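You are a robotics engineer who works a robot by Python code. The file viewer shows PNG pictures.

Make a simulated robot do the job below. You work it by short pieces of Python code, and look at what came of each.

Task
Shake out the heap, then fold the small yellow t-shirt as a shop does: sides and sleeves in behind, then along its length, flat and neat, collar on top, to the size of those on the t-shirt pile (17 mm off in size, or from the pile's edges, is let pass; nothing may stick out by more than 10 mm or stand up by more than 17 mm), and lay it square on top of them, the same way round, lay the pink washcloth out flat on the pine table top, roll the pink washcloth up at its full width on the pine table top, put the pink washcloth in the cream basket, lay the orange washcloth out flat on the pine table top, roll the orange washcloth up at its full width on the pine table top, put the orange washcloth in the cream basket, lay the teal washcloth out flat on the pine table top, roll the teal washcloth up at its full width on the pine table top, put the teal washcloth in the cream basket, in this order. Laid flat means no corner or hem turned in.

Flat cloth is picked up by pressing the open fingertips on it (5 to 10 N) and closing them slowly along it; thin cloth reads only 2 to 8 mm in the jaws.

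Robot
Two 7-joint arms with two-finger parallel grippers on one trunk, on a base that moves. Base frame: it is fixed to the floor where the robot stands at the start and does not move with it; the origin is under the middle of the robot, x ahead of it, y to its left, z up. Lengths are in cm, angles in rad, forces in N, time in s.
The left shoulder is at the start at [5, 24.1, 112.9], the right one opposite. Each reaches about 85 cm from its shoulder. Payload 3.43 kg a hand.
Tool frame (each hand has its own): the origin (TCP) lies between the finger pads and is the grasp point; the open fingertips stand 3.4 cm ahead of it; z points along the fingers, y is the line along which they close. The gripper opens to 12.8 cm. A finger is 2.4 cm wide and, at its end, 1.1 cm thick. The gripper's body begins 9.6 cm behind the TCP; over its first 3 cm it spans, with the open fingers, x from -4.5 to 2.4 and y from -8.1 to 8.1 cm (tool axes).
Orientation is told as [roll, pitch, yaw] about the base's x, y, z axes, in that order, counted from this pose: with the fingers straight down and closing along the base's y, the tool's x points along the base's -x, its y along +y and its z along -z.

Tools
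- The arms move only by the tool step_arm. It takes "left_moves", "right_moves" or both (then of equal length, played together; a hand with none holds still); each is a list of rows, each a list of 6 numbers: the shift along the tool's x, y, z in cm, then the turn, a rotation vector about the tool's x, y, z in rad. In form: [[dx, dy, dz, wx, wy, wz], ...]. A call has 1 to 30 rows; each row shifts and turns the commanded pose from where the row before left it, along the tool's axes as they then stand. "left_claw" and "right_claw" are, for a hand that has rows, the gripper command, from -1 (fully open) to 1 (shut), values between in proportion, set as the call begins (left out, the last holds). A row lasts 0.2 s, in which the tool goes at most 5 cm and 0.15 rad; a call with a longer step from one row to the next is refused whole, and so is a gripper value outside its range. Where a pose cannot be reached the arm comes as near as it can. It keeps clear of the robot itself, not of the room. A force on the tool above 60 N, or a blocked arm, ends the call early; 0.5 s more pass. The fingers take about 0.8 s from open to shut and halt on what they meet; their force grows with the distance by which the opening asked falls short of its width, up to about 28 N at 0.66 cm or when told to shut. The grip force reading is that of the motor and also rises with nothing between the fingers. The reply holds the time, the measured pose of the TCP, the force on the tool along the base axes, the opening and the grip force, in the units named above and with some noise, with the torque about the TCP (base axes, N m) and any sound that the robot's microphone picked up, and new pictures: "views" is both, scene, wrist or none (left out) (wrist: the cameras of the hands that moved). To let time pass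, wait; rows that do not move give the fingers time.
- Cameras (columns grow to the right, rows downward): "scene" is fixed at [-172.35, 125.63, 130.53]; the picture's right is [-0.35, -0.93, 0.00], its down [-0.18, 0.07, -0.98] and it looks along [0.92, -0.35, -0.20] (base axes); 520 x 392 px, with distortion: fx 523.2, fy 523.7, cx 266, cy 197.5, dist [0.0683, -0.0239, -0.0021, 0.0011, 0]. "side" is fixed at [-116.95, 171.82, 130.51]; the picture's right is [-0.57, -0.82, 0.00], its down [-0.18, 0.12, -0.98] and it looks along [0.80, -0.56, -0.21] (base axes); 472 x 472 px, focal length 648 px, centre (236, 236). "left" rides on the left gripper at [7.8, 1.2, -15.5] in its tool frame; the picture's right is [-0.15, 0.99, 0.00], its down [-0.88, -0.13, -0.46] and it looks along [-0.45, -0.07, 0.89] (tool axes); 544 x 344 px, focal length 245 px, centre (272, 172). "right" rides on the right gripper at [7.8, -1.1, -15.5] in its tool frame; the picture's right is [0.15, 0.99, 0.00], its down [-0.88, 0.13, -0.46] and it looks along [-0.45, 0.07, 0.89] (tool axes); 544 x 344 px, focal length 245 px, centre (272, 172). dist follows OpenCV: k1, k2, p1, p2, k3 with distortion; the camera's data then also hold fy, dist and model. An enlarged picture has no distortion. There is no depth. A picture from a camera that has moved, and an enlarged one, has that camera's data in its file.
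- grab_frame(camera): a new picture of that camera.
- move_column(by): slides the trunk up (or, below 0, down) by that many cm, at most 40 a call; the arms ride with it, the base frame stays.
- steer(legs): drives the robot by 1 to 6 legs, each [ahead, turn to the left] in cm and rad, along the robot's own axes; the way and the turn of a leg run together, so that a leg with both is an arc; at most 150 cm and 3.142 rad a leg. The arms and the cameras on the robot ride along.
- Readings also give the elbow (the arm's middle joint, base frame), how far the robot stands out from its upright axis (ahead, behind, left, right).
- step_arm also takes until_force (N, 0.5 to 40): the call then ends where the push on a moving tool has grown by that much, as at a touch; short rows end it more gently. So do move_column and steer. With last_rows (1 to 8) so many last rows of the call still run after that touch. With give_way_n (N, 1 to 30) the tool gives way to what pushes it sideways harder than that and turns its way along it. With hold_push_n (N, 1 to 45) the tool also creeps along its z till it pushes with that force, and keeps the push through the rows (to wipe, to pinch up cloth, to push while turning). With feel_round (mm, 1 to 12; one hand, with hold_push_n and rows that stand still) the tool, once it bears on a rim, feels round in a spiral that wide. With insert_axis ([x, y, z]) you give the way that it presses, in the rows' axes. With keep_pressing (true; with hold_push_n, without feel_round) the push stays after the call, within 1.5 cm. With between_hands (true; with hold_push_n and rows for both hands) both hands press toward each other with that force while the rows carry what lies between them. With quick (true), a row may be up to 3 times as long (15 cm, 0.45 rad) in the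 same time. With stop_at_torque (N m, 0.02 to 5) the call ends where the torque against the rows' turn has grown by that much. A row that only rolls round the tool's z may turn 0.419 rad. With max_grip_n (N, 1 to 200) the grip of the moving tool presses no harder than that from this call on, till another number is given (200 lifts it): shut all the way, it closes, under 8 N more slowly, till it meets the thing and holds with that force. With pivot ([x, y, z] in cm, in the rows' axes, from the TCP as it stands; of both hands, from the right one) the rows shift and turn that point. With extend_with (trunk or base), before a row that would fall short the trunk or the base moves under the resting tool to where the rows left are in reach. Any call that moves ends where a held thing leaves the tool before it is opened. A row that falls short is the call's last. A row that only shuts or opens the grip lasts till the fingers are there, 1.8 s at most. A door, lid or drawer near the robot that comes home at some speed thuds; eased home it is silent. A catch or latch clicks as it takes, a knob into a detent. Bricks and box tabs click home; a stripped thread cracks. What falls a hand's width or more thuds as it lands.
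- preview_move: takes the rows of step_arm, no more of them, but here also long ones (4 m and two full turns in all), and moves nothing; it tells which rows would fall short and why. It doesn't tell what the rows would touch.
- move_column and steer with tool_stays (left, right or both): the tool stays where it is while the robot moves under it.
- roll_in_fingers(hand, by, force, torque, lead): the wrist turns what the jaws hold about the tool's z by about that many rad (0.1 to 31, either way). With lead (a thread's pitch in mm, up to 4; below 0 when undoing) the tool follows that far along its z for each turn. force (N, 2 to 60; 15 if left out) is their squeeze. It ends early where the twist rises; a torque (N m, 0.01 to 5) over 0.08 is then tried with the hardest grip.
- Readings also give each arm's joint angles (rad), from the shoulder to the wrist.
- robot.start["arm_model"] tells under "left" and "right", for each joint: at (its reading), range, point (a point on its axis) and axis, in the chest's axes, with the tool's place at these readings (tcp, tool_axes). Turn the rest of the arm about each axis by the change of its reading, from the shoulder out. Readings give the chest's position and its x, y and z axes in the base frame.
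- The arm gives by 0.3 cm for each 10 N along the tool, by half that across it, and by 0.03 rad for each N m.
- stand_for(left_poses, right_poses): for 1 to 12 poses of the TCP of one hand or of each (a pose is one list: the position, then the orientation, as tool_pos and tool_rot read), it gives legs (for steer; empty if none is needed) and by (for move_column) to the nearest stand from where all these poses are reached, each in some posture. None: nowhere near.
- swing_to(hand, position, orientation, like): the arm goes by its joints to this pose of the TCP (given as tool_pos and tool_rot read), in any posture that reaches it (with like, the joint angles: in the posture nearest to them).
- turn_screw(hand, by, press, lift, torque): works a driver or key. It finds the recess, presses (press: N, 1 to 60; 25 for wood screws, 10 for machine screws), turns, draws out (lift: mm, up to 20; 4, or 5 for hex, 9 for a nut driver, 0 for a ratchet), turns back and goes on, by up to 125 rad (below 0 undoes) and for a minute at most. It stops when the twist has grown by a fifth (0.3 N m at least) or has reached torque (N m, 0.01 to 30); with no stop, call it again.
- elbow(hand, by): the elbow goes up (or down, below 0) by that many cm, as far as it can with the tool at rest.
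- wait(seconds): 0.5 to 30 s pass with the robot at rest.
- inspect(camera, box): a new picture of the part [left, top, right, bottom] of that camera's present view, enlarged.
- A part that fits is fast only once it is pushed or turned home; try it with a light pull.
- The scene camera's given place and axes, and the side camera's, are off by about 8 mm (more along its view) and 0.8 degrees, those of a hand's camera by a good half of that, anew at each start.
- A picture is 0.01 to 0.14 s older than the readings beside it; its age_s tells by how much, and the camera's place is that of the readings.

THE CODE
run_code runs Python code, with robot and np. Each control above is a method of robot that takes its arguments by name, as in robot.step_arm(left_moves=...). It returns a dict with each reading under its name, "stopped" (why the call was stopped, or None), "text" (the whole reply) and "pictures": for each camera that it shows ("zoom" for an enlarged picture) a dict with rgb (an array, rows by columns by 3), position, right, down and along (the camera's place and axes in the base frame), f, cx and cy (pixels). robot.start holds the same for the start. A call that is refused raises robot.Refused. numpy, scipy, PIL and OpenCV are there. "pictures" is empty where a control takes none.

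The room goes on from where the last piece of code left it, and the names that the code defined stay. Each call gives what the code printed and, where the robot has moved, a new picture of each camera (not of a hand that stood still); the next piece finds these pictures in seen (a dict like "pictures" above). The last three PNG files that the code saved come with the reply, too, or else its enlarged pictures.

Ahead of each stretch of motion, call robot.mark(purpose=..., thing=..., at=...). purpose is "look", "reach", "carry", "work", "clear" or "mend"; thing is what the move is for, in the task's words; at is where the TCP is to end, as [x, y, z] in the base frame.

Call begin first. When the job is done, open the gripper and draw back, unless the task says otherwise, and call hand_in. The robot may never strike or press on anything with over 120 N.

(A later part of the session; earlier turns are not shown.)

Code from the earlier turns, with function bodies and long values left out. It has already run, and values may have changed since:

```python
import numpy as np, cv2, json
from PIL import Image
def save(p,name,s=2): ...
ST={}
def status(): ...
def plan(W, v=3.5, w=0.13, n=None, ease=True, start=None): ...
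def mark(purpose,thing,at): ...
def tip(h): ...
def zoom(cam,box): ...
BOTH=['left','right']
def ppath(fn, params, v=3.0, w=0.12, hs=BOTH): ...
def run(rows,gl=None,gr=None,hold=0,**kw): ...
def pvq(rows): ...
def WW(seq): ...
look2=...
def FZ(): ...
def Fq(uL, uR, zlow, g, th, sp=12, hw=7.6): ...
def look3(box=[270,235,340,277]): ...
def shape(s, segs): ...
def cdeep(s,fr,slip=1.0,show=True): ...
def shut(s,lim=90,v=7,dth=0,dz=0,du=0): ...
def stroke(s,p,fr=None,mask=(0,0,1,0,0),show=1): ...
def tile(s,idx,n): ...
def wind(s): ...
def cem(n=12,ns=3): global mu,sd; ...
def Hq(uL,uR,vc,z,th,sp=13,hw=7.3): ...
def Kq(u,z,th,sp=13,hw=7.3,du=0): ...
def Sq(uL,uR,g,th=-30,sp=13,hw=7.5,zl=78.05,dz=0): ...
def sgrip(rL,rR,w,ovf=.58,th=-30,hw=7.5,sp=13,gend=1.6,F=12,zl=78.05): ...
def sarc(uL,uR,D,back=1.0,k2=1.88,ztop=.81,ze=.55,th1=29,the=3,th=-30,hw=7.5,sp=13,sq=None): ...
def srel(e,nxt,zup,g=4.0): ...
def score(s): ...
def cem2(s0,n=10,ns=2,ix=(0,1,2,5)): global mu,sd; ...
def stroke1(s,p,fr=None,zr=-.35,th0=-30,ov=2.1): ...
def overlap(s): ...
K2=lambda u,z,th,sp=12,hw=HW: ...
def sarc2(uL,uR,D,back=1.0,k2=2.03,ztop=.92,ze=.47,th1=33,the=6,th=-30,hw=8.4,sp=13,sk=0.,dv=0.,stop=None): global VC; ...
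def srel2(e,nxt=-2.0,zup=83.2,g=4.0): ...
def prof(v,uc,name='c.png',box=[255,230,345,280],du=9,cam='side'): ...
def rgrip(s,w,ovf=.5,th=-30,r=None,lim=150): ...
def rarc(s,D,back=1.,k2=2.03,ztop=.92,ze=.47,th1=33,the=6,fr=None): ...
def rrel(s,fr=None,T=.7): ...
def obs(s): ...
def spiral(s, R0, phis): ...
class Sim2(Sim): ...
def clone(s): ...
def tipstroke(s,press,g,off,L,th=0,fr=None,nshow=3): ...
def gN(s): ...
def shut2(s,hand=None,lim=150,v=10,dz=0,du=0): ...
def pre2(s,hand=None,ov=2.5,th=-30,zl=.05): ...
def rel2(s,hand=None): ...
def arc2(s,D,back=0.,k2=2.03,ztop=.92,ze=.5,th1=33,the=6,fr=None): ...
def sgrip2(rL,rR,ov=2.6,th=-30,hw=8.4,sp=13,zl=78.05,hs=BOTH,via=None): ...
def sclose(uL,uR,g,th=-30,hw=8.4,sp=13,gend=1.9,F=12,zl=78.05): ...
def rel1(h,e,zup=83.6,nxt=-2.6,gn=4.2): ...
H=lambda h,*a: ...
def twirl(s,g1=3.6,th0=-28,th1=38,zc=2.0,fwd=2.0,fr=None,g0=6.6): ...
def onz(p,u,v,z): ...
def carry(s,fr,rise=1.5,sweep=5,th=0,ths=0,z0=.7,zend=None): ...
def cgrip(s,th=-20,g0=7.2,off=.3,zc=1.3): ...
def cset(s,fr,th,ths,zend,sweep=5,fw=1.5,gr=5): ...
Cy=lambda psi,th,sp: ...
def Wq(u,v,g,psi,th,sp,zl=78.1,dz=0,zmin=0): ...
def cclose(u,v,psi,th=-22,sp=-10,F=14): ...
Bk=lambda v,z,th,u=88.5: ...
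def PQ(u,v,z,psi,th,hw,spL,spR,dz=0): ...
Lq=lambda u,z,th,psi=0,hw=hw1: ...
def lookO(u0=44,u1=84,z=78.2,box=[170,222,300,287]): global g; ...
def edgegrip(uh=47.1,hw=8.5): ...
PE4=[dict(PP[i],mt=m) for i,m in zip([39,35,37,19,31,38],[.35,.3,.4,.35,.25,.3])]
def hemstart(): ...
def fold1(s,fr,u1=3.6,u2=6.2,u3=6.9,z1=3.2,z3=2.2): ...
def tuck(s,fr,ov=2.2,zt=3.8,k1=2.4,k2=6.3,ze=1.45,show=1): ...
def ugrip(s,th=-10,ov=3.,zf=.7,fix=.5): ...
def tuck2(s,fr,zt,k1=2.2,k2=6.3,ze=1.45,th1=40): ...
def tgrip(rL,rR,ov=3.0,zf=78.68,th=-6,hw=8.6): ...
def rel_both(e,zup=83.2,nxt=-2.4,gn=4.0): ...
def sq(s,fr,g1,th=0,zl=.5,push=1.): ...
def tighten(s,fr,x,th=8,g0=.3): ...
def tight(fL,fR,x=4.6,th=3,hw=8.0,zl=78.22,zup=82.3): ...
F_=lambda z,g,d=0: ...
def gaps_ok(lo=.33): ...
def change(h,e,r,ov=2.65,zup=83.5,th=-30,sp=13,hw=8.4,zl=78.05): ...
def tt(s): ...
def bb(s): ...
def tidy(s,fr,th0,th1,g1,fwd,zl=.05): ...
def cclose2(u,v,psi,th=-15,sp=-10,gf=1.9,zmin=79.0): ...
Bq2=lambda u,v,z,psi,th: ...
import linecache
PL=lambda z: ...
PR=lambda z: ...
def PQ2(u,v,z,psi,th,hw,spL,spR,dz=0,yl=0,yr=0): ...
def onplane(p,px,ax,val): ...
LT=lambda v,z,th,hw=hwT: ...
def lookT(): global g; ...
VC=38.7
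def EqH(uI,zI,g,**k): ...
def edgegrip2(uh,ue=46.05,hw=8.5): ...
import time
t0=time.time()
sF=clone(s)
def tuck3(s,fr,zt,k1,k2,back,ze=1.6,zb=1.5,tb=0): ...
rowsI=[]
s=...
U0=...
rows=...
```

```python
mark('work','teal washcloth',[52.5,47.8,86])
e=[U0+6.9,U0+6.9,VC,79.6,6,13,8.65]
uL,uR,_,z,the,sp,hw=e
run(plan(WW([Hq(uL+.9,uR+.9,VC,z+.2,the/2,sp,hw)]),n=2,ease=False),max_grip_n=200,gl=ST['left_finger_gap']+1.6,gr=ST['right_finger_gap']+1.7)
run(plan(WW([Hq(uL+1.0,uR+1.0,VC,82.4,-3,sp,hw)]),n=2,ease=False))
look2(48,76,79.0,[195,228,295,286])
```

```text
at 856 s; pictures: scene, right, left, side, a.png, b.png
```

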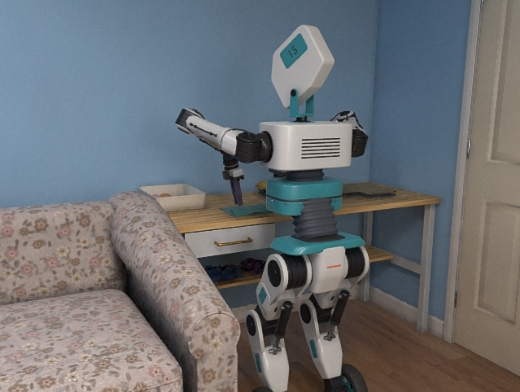

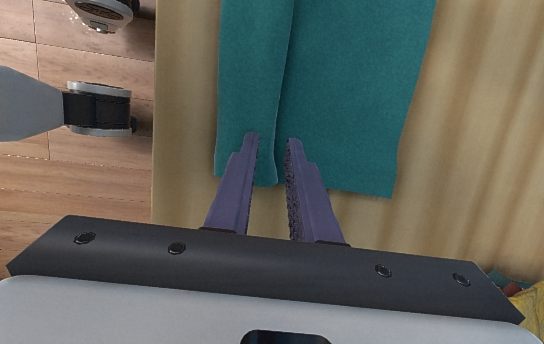

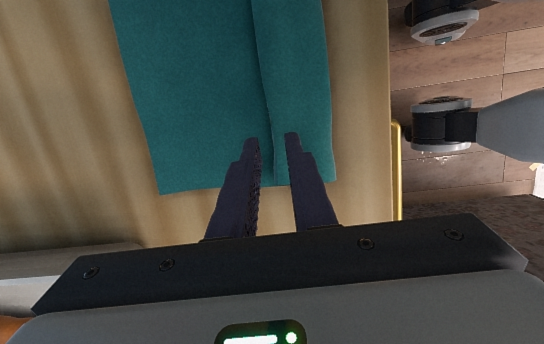

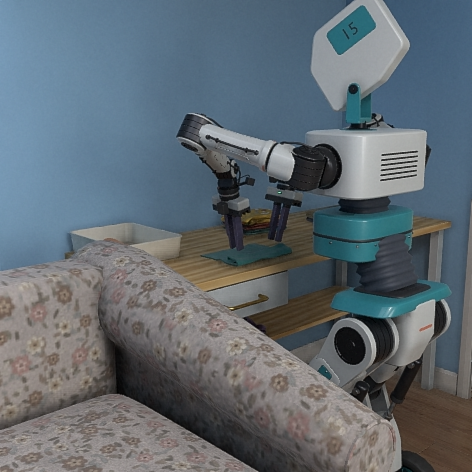

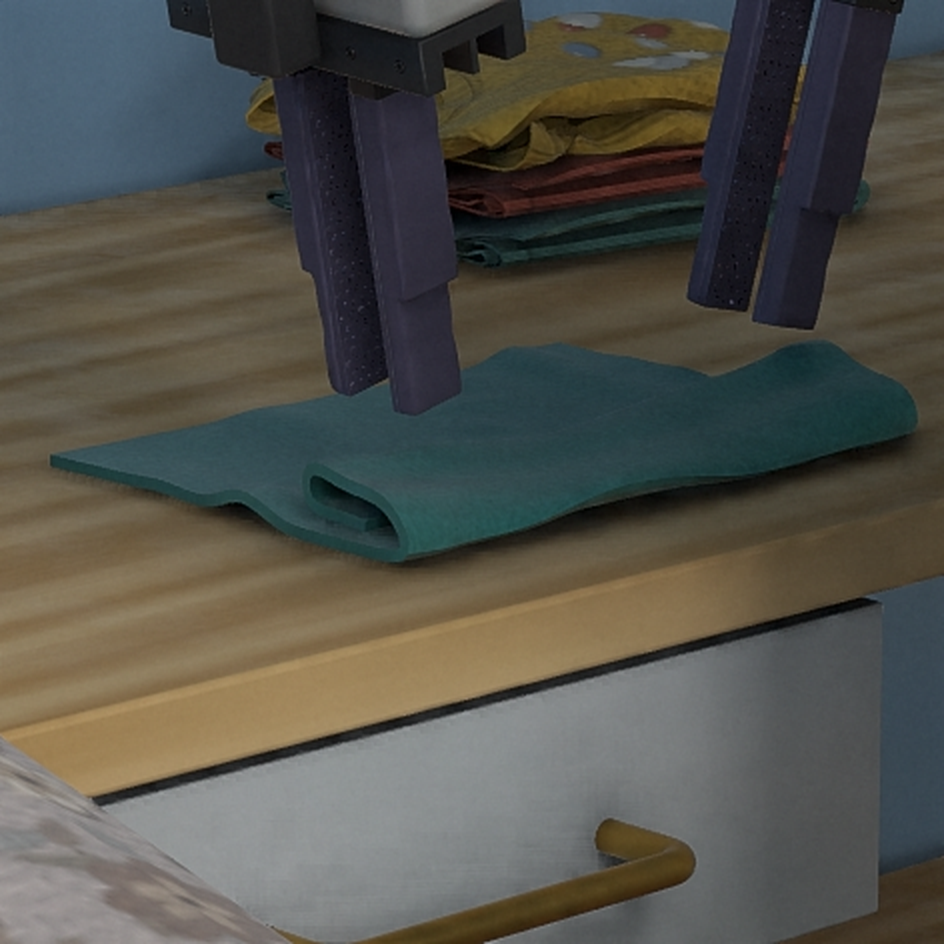

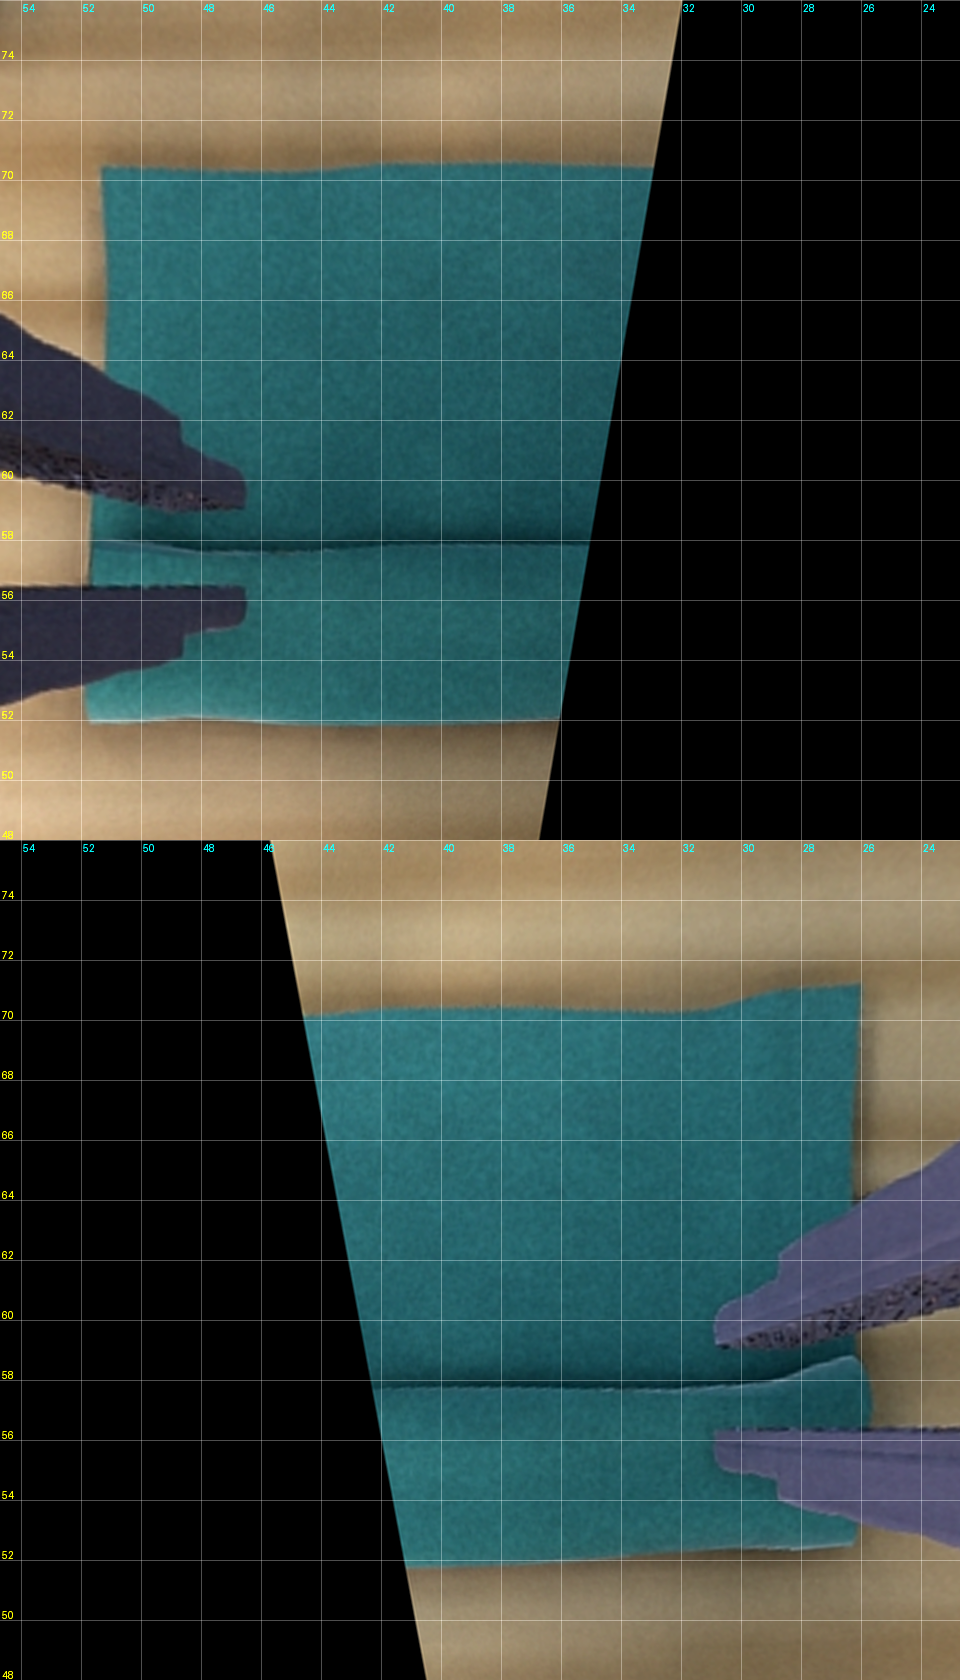

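```python
mark('work','teal washcloth',[58.2,47.4,81.8])
tight(57.75,57.9,x=2.9,zup=82.2)
look2(46,74,79.0,[195,228,295,286])
```

```text
[[4.3, 3.2], [5.2, 2.1], [5.1, 3.0], [6.4, 2.9]] [3.23, 3.15]
at 861 s; pictures: scene, right, left, side, a.png, b.png
```

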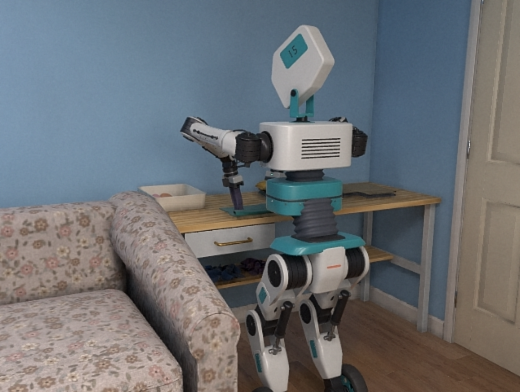

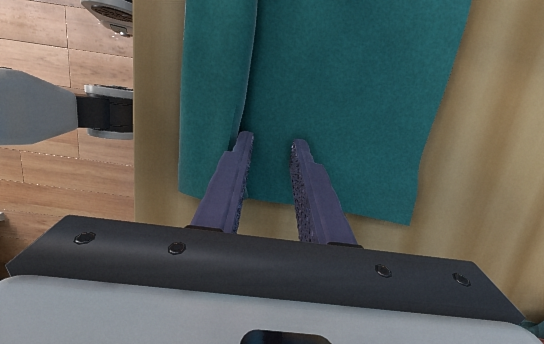

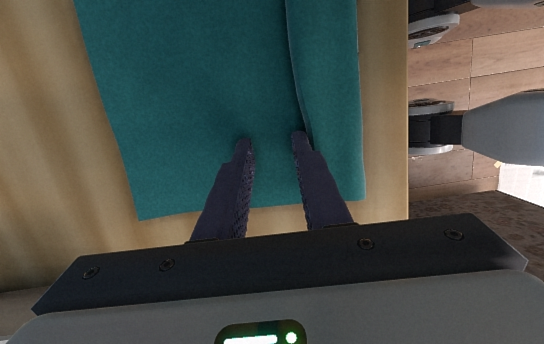

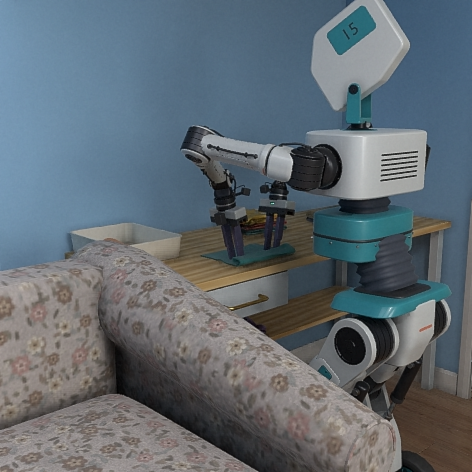

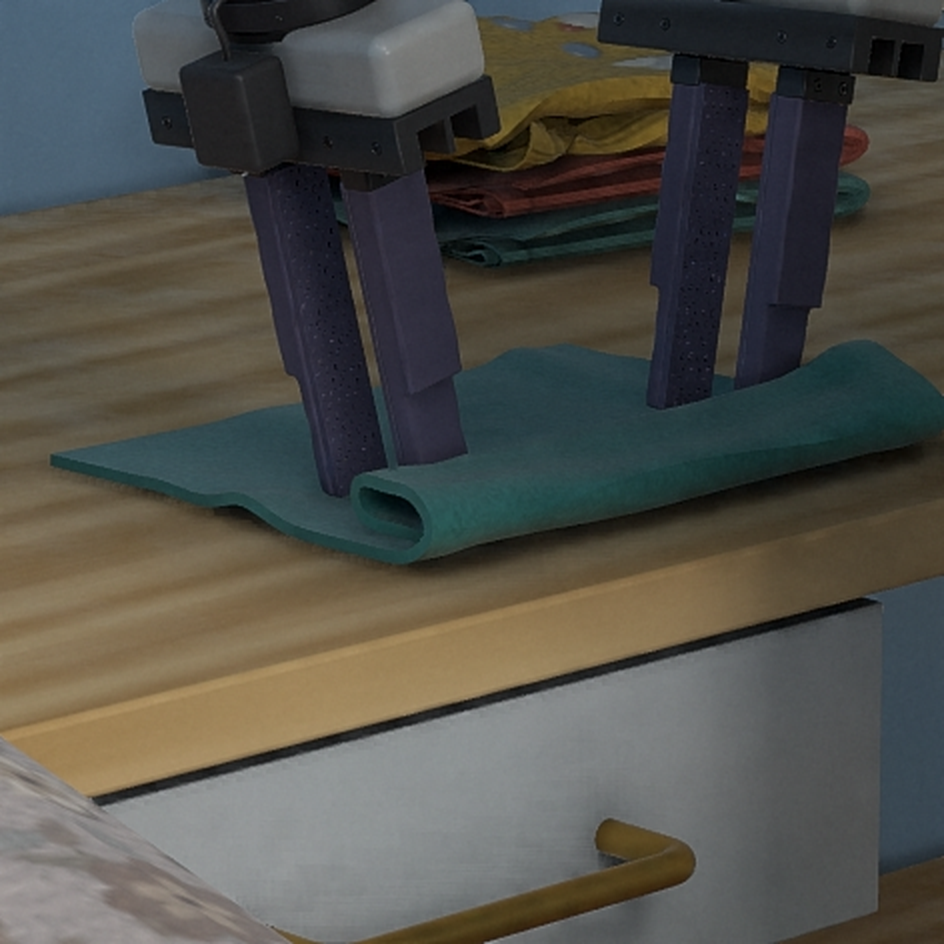

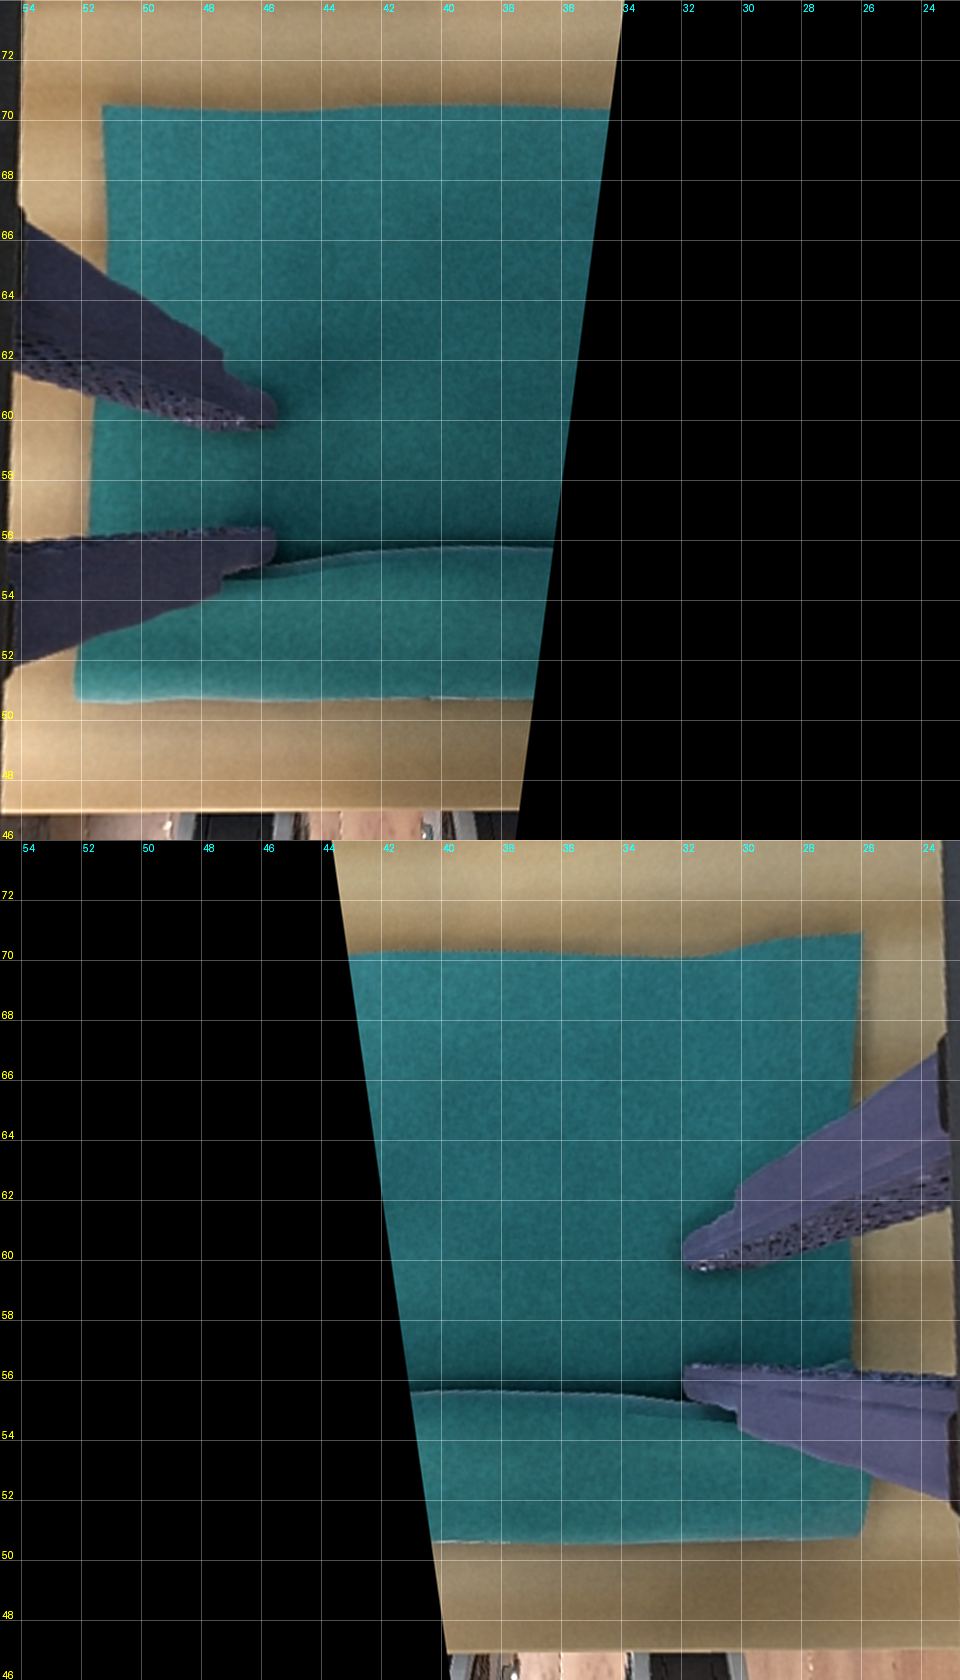

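```python
mark('work','teal washcloth',[50.3,47.8,86])
F_=lambda z,g,d=0:Fq(59.55+d,59.7+d,z,g,3,12,8.0)
run(plan(WW([F_(79.2,2.6,.15)]),n=2,ease=False),gl=2.6,gr=2.6)
rows=plan(WW([F_(82.0,2.6,0),K2(52.0,83.2,-26,13,8.4)]),v=1.9,w=.145);print(pvq(rows));run(rows,gl=3.0,gr=3.0)
look2(46,74,79.2,[195,228,295,286])
```

```text
OK
at 865 s; pictures: scene, right, left, side, a.png, b.png
```

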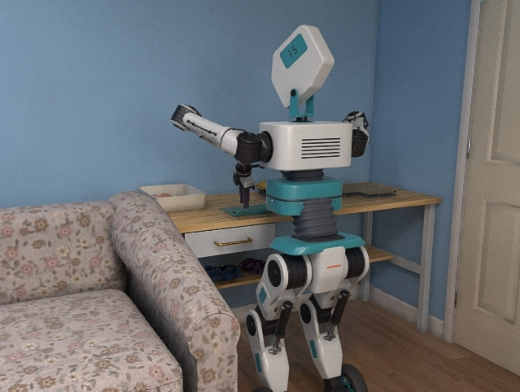

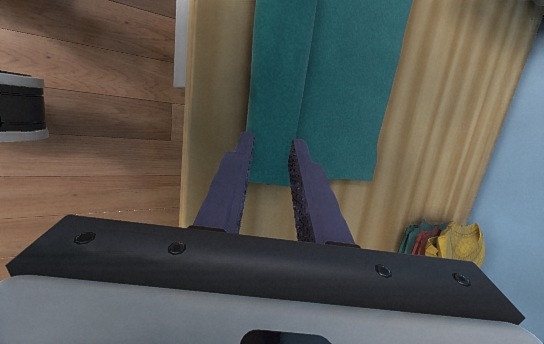

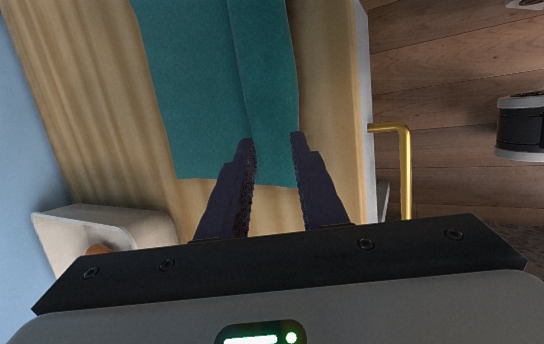

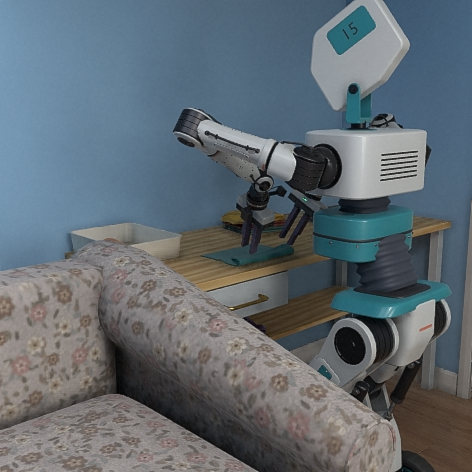

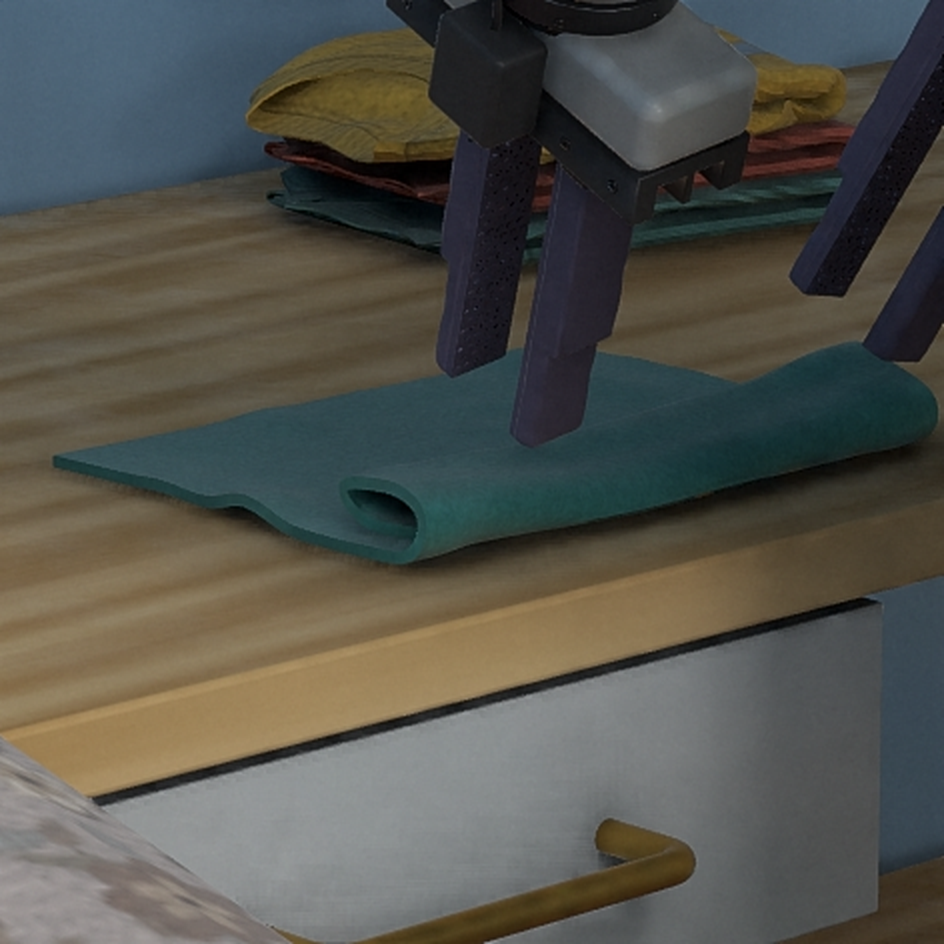

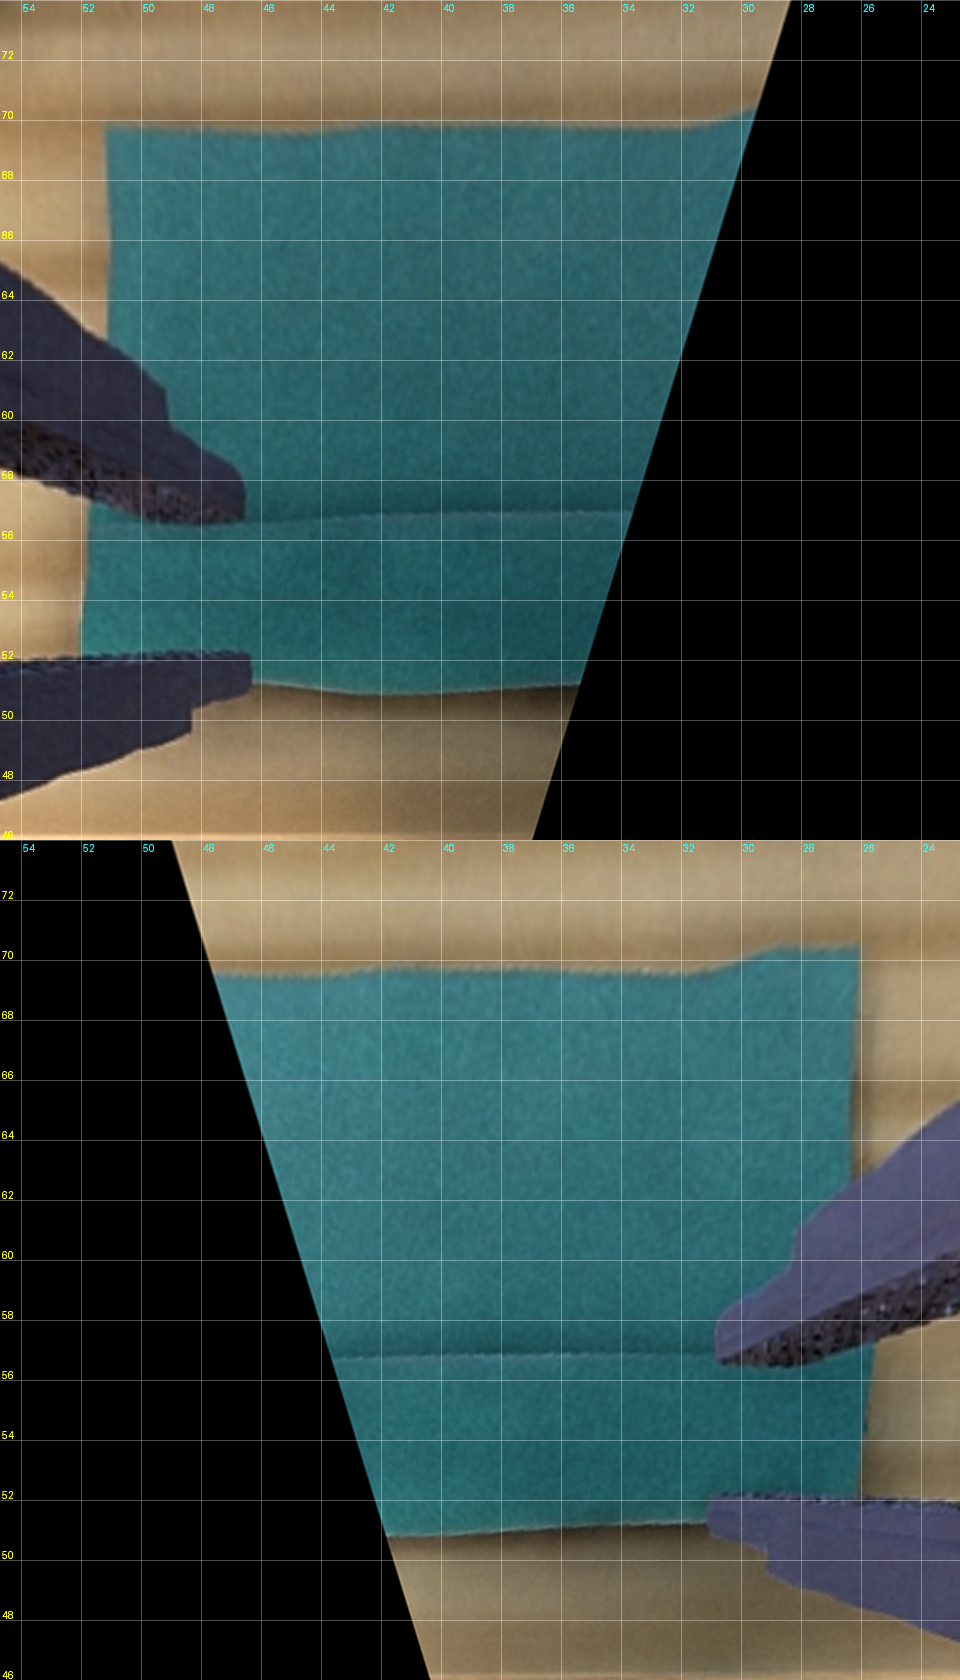

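```python
mark('work','teal washcloth',[58.2,47.9,83.2])
uL,uR,g_=sgrip2(51.3,51.3,2.5)
sclose(uL,uR,g_,F=16,gend=1.7)
if gaps_ok():
    e=sarc2(uL,uR,3.8,back=1.5,k2=2.05,ze=.5,sk=0,dv=0);print(e)
look2(48,74,79.3,[195,228,295,286])
```

```text
grip [[-0.1, 0.4], [-0.6, 0.6], [-0.3, 0.1], [1.4, 0.7]] [1.24, 0.44]
arc 15 [3.4, 3.5] [0.42, 0.4]
[58.339999999999996, 58.339999999999996, 38.7, 79.98, 6, 13, 8.4]
at 873 s; pictures: scene, right, left, side, a.png, b.png
```

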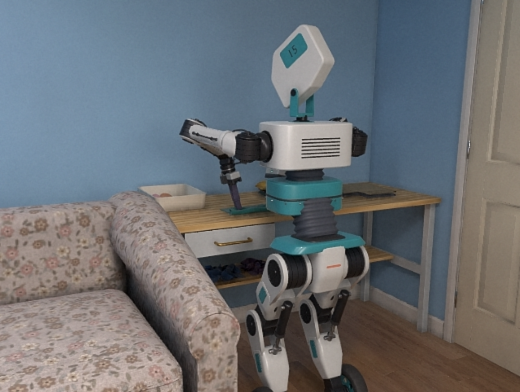

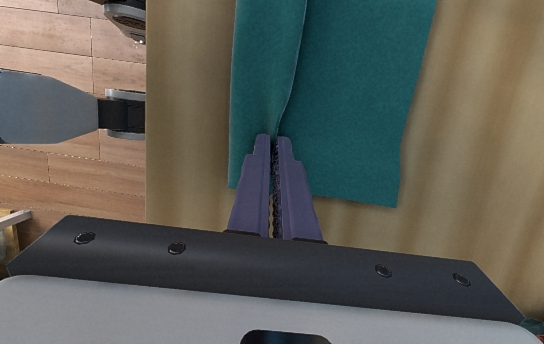

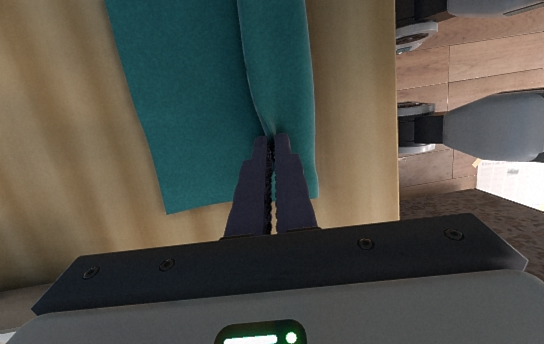

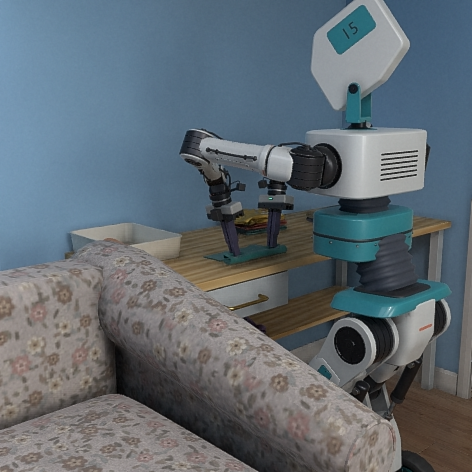

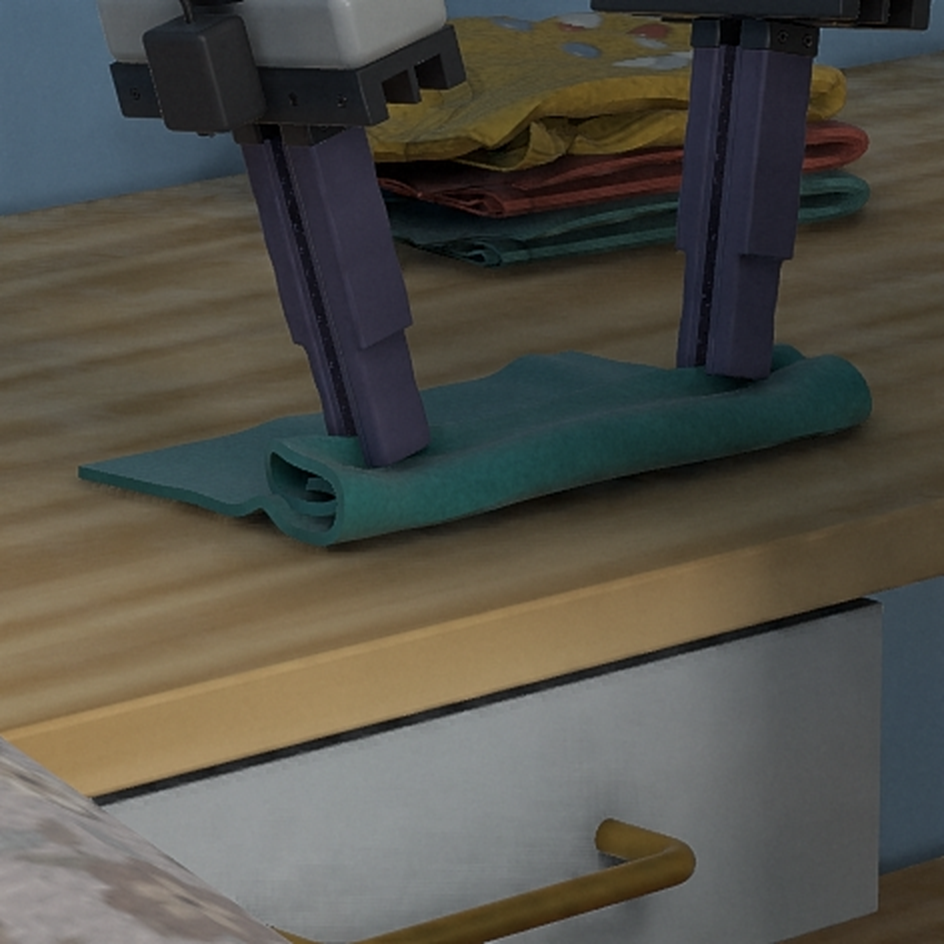

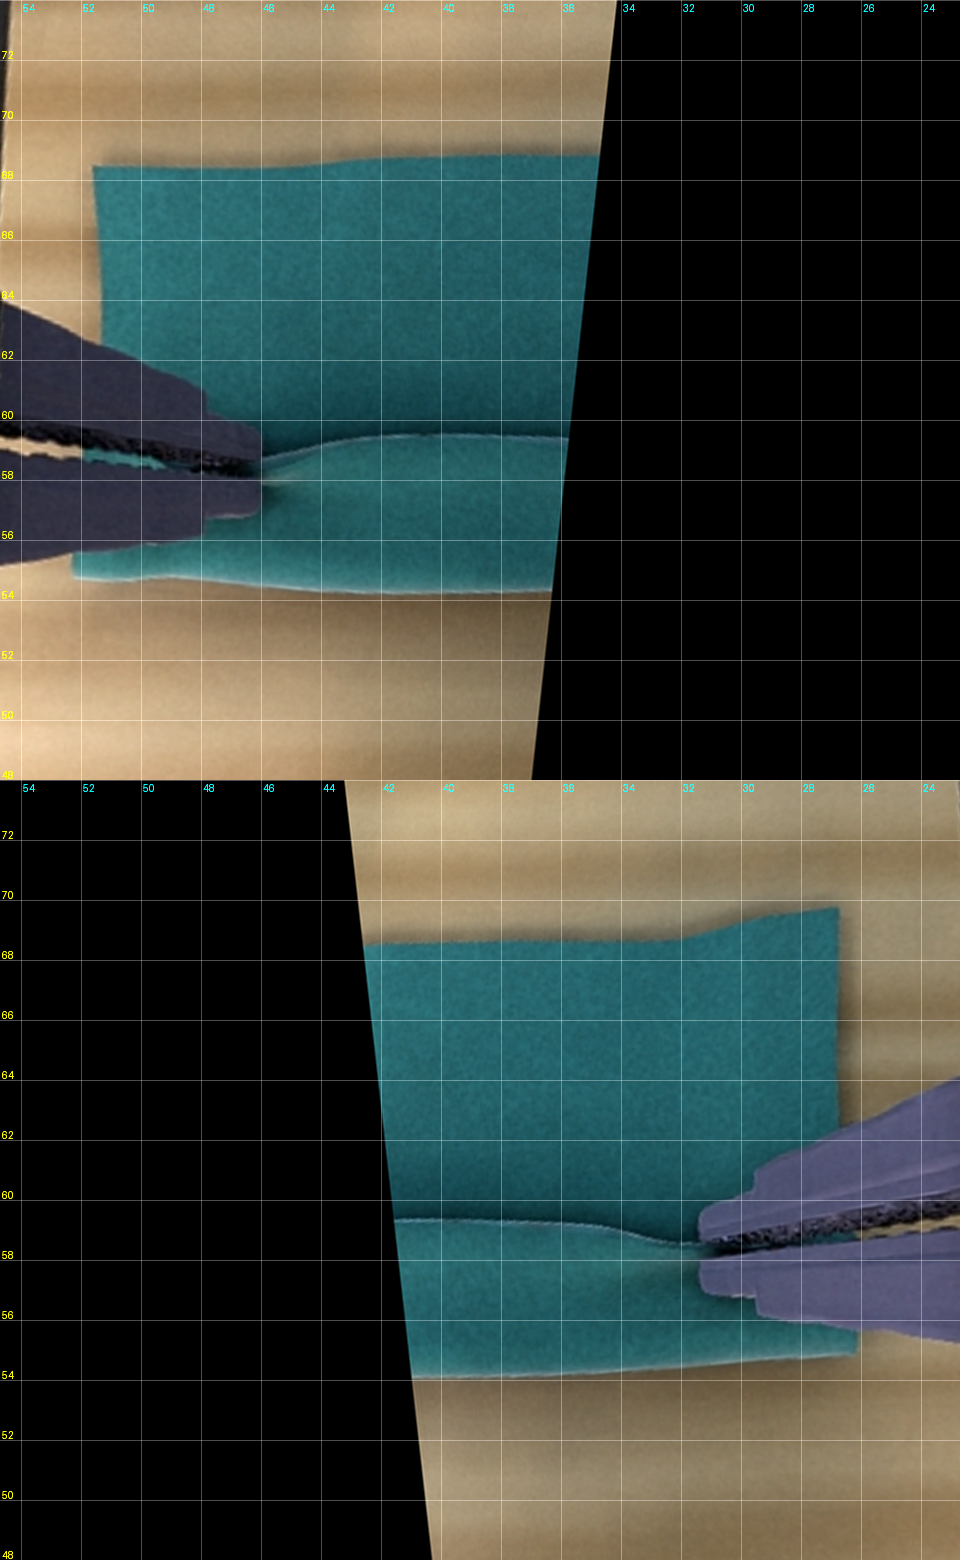

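```python
status(); print(e, VC, [tip(h).round(2) for h in BOTH])
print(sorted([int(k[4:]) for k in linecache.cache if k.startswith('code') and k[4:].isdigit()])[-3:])
look2(48,74,79.3,[195,228,295,286])
```

```text
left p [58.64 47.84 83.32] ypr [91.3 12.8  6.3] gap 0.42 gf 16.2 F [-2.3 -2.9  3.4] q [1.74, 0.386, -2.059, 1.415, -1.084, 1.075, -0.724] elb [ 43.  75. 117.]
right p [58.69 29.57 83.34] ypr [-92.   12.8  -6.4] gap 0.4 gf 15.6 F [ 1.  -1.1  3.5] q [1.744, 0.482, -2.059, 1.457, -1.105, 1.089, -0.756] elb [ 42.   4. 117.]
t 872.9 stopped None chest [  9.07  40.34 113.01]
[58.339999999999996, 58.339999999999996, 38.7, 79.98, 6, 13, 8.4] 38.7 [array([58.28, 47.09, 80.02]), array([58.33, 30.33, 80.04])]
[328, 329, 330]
at 873 s; pictures: a.png, b.png
```

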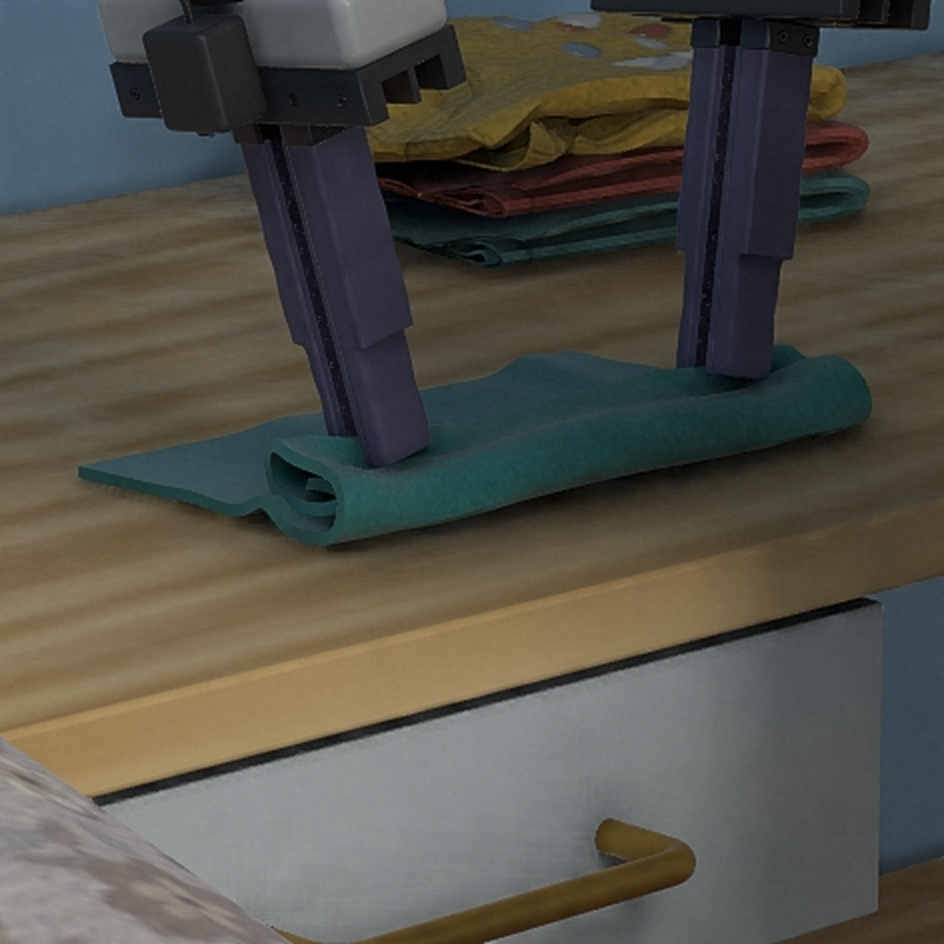

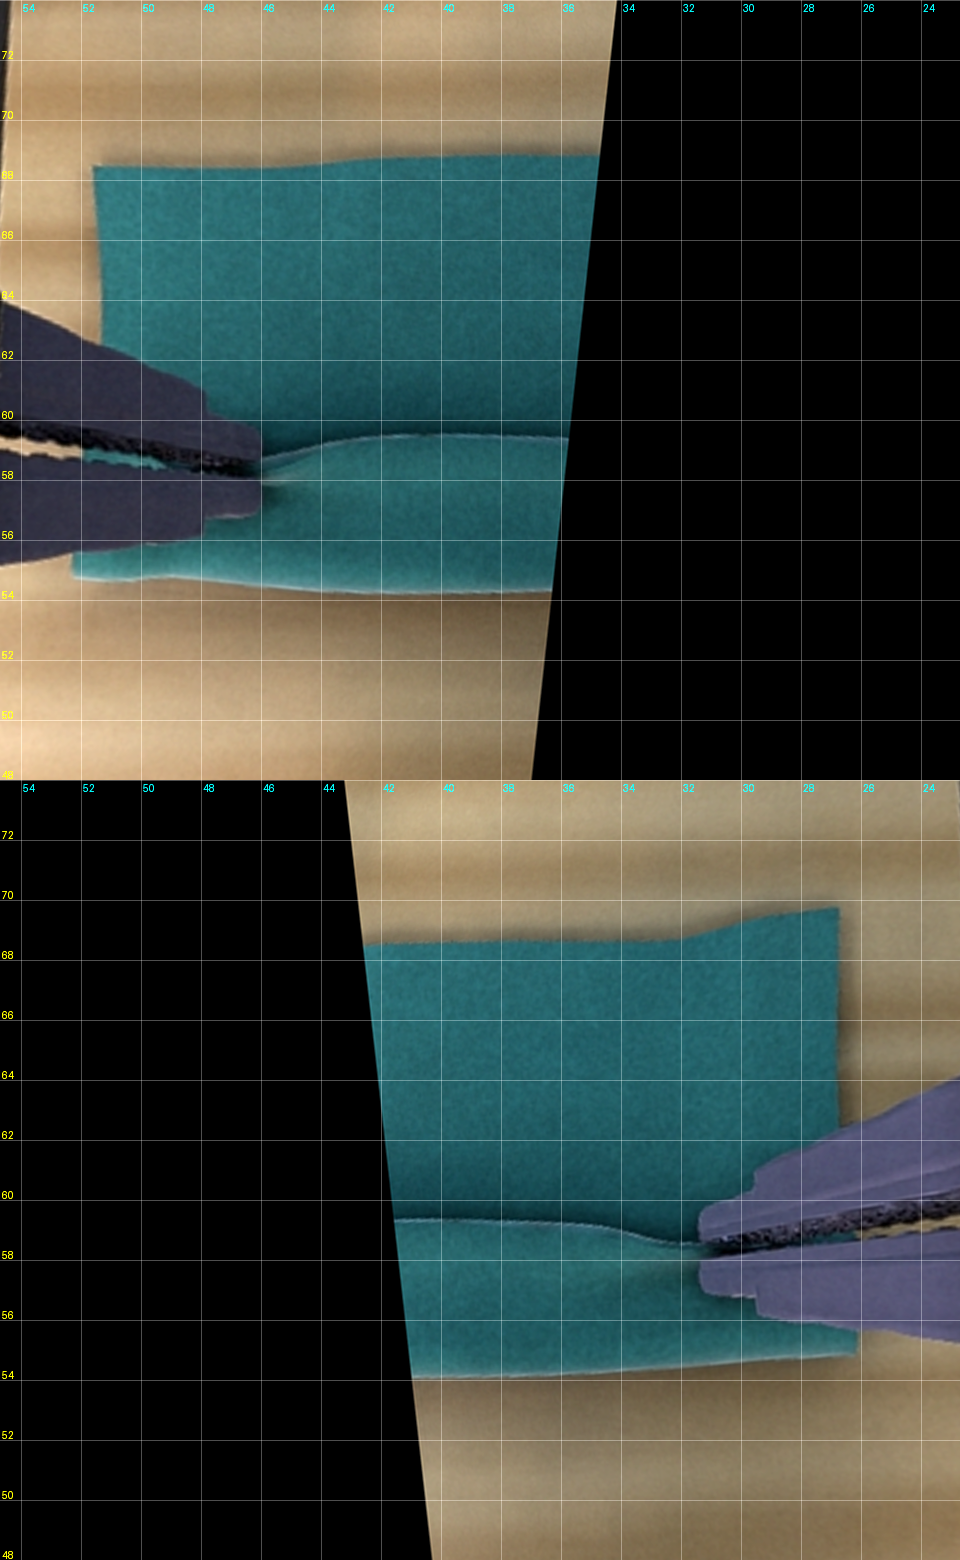

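```python
mark('work','teal washcloth',[60.9,48,83.4])
uR,g_=change('right',e,54.5,zup=83.4);uL,g_=change('left',e,54.5,zup=83.4)
save(zoom('side',[195,228,295,286]),'c.png',1)
sclose(uL,uR,g_,F=16,gend=1.9)
if gaps_ok():
    e=sarc2(uL,uR,4.0,back=(2.2,2.2),k2=2.05,ze=.52,sk=0,dv=.15);print(e)
look2(48,72,79.5,[190,228,290,286])
```

```text
grip [[0.3, 1.4], [-1.4, 0.1], [-0.5, 1.2], [-0.1, 3.7]] [0.5, 1.3]
arc 16 [3.5, 2.3] [0.42, 1.22]
[61.32499999999999, 61.32499999999999, 38.85, 80.16, 6, 13, 8.4]
at 887 s; pictures: scene, right, left, side, c.png, a.png, b.png
```

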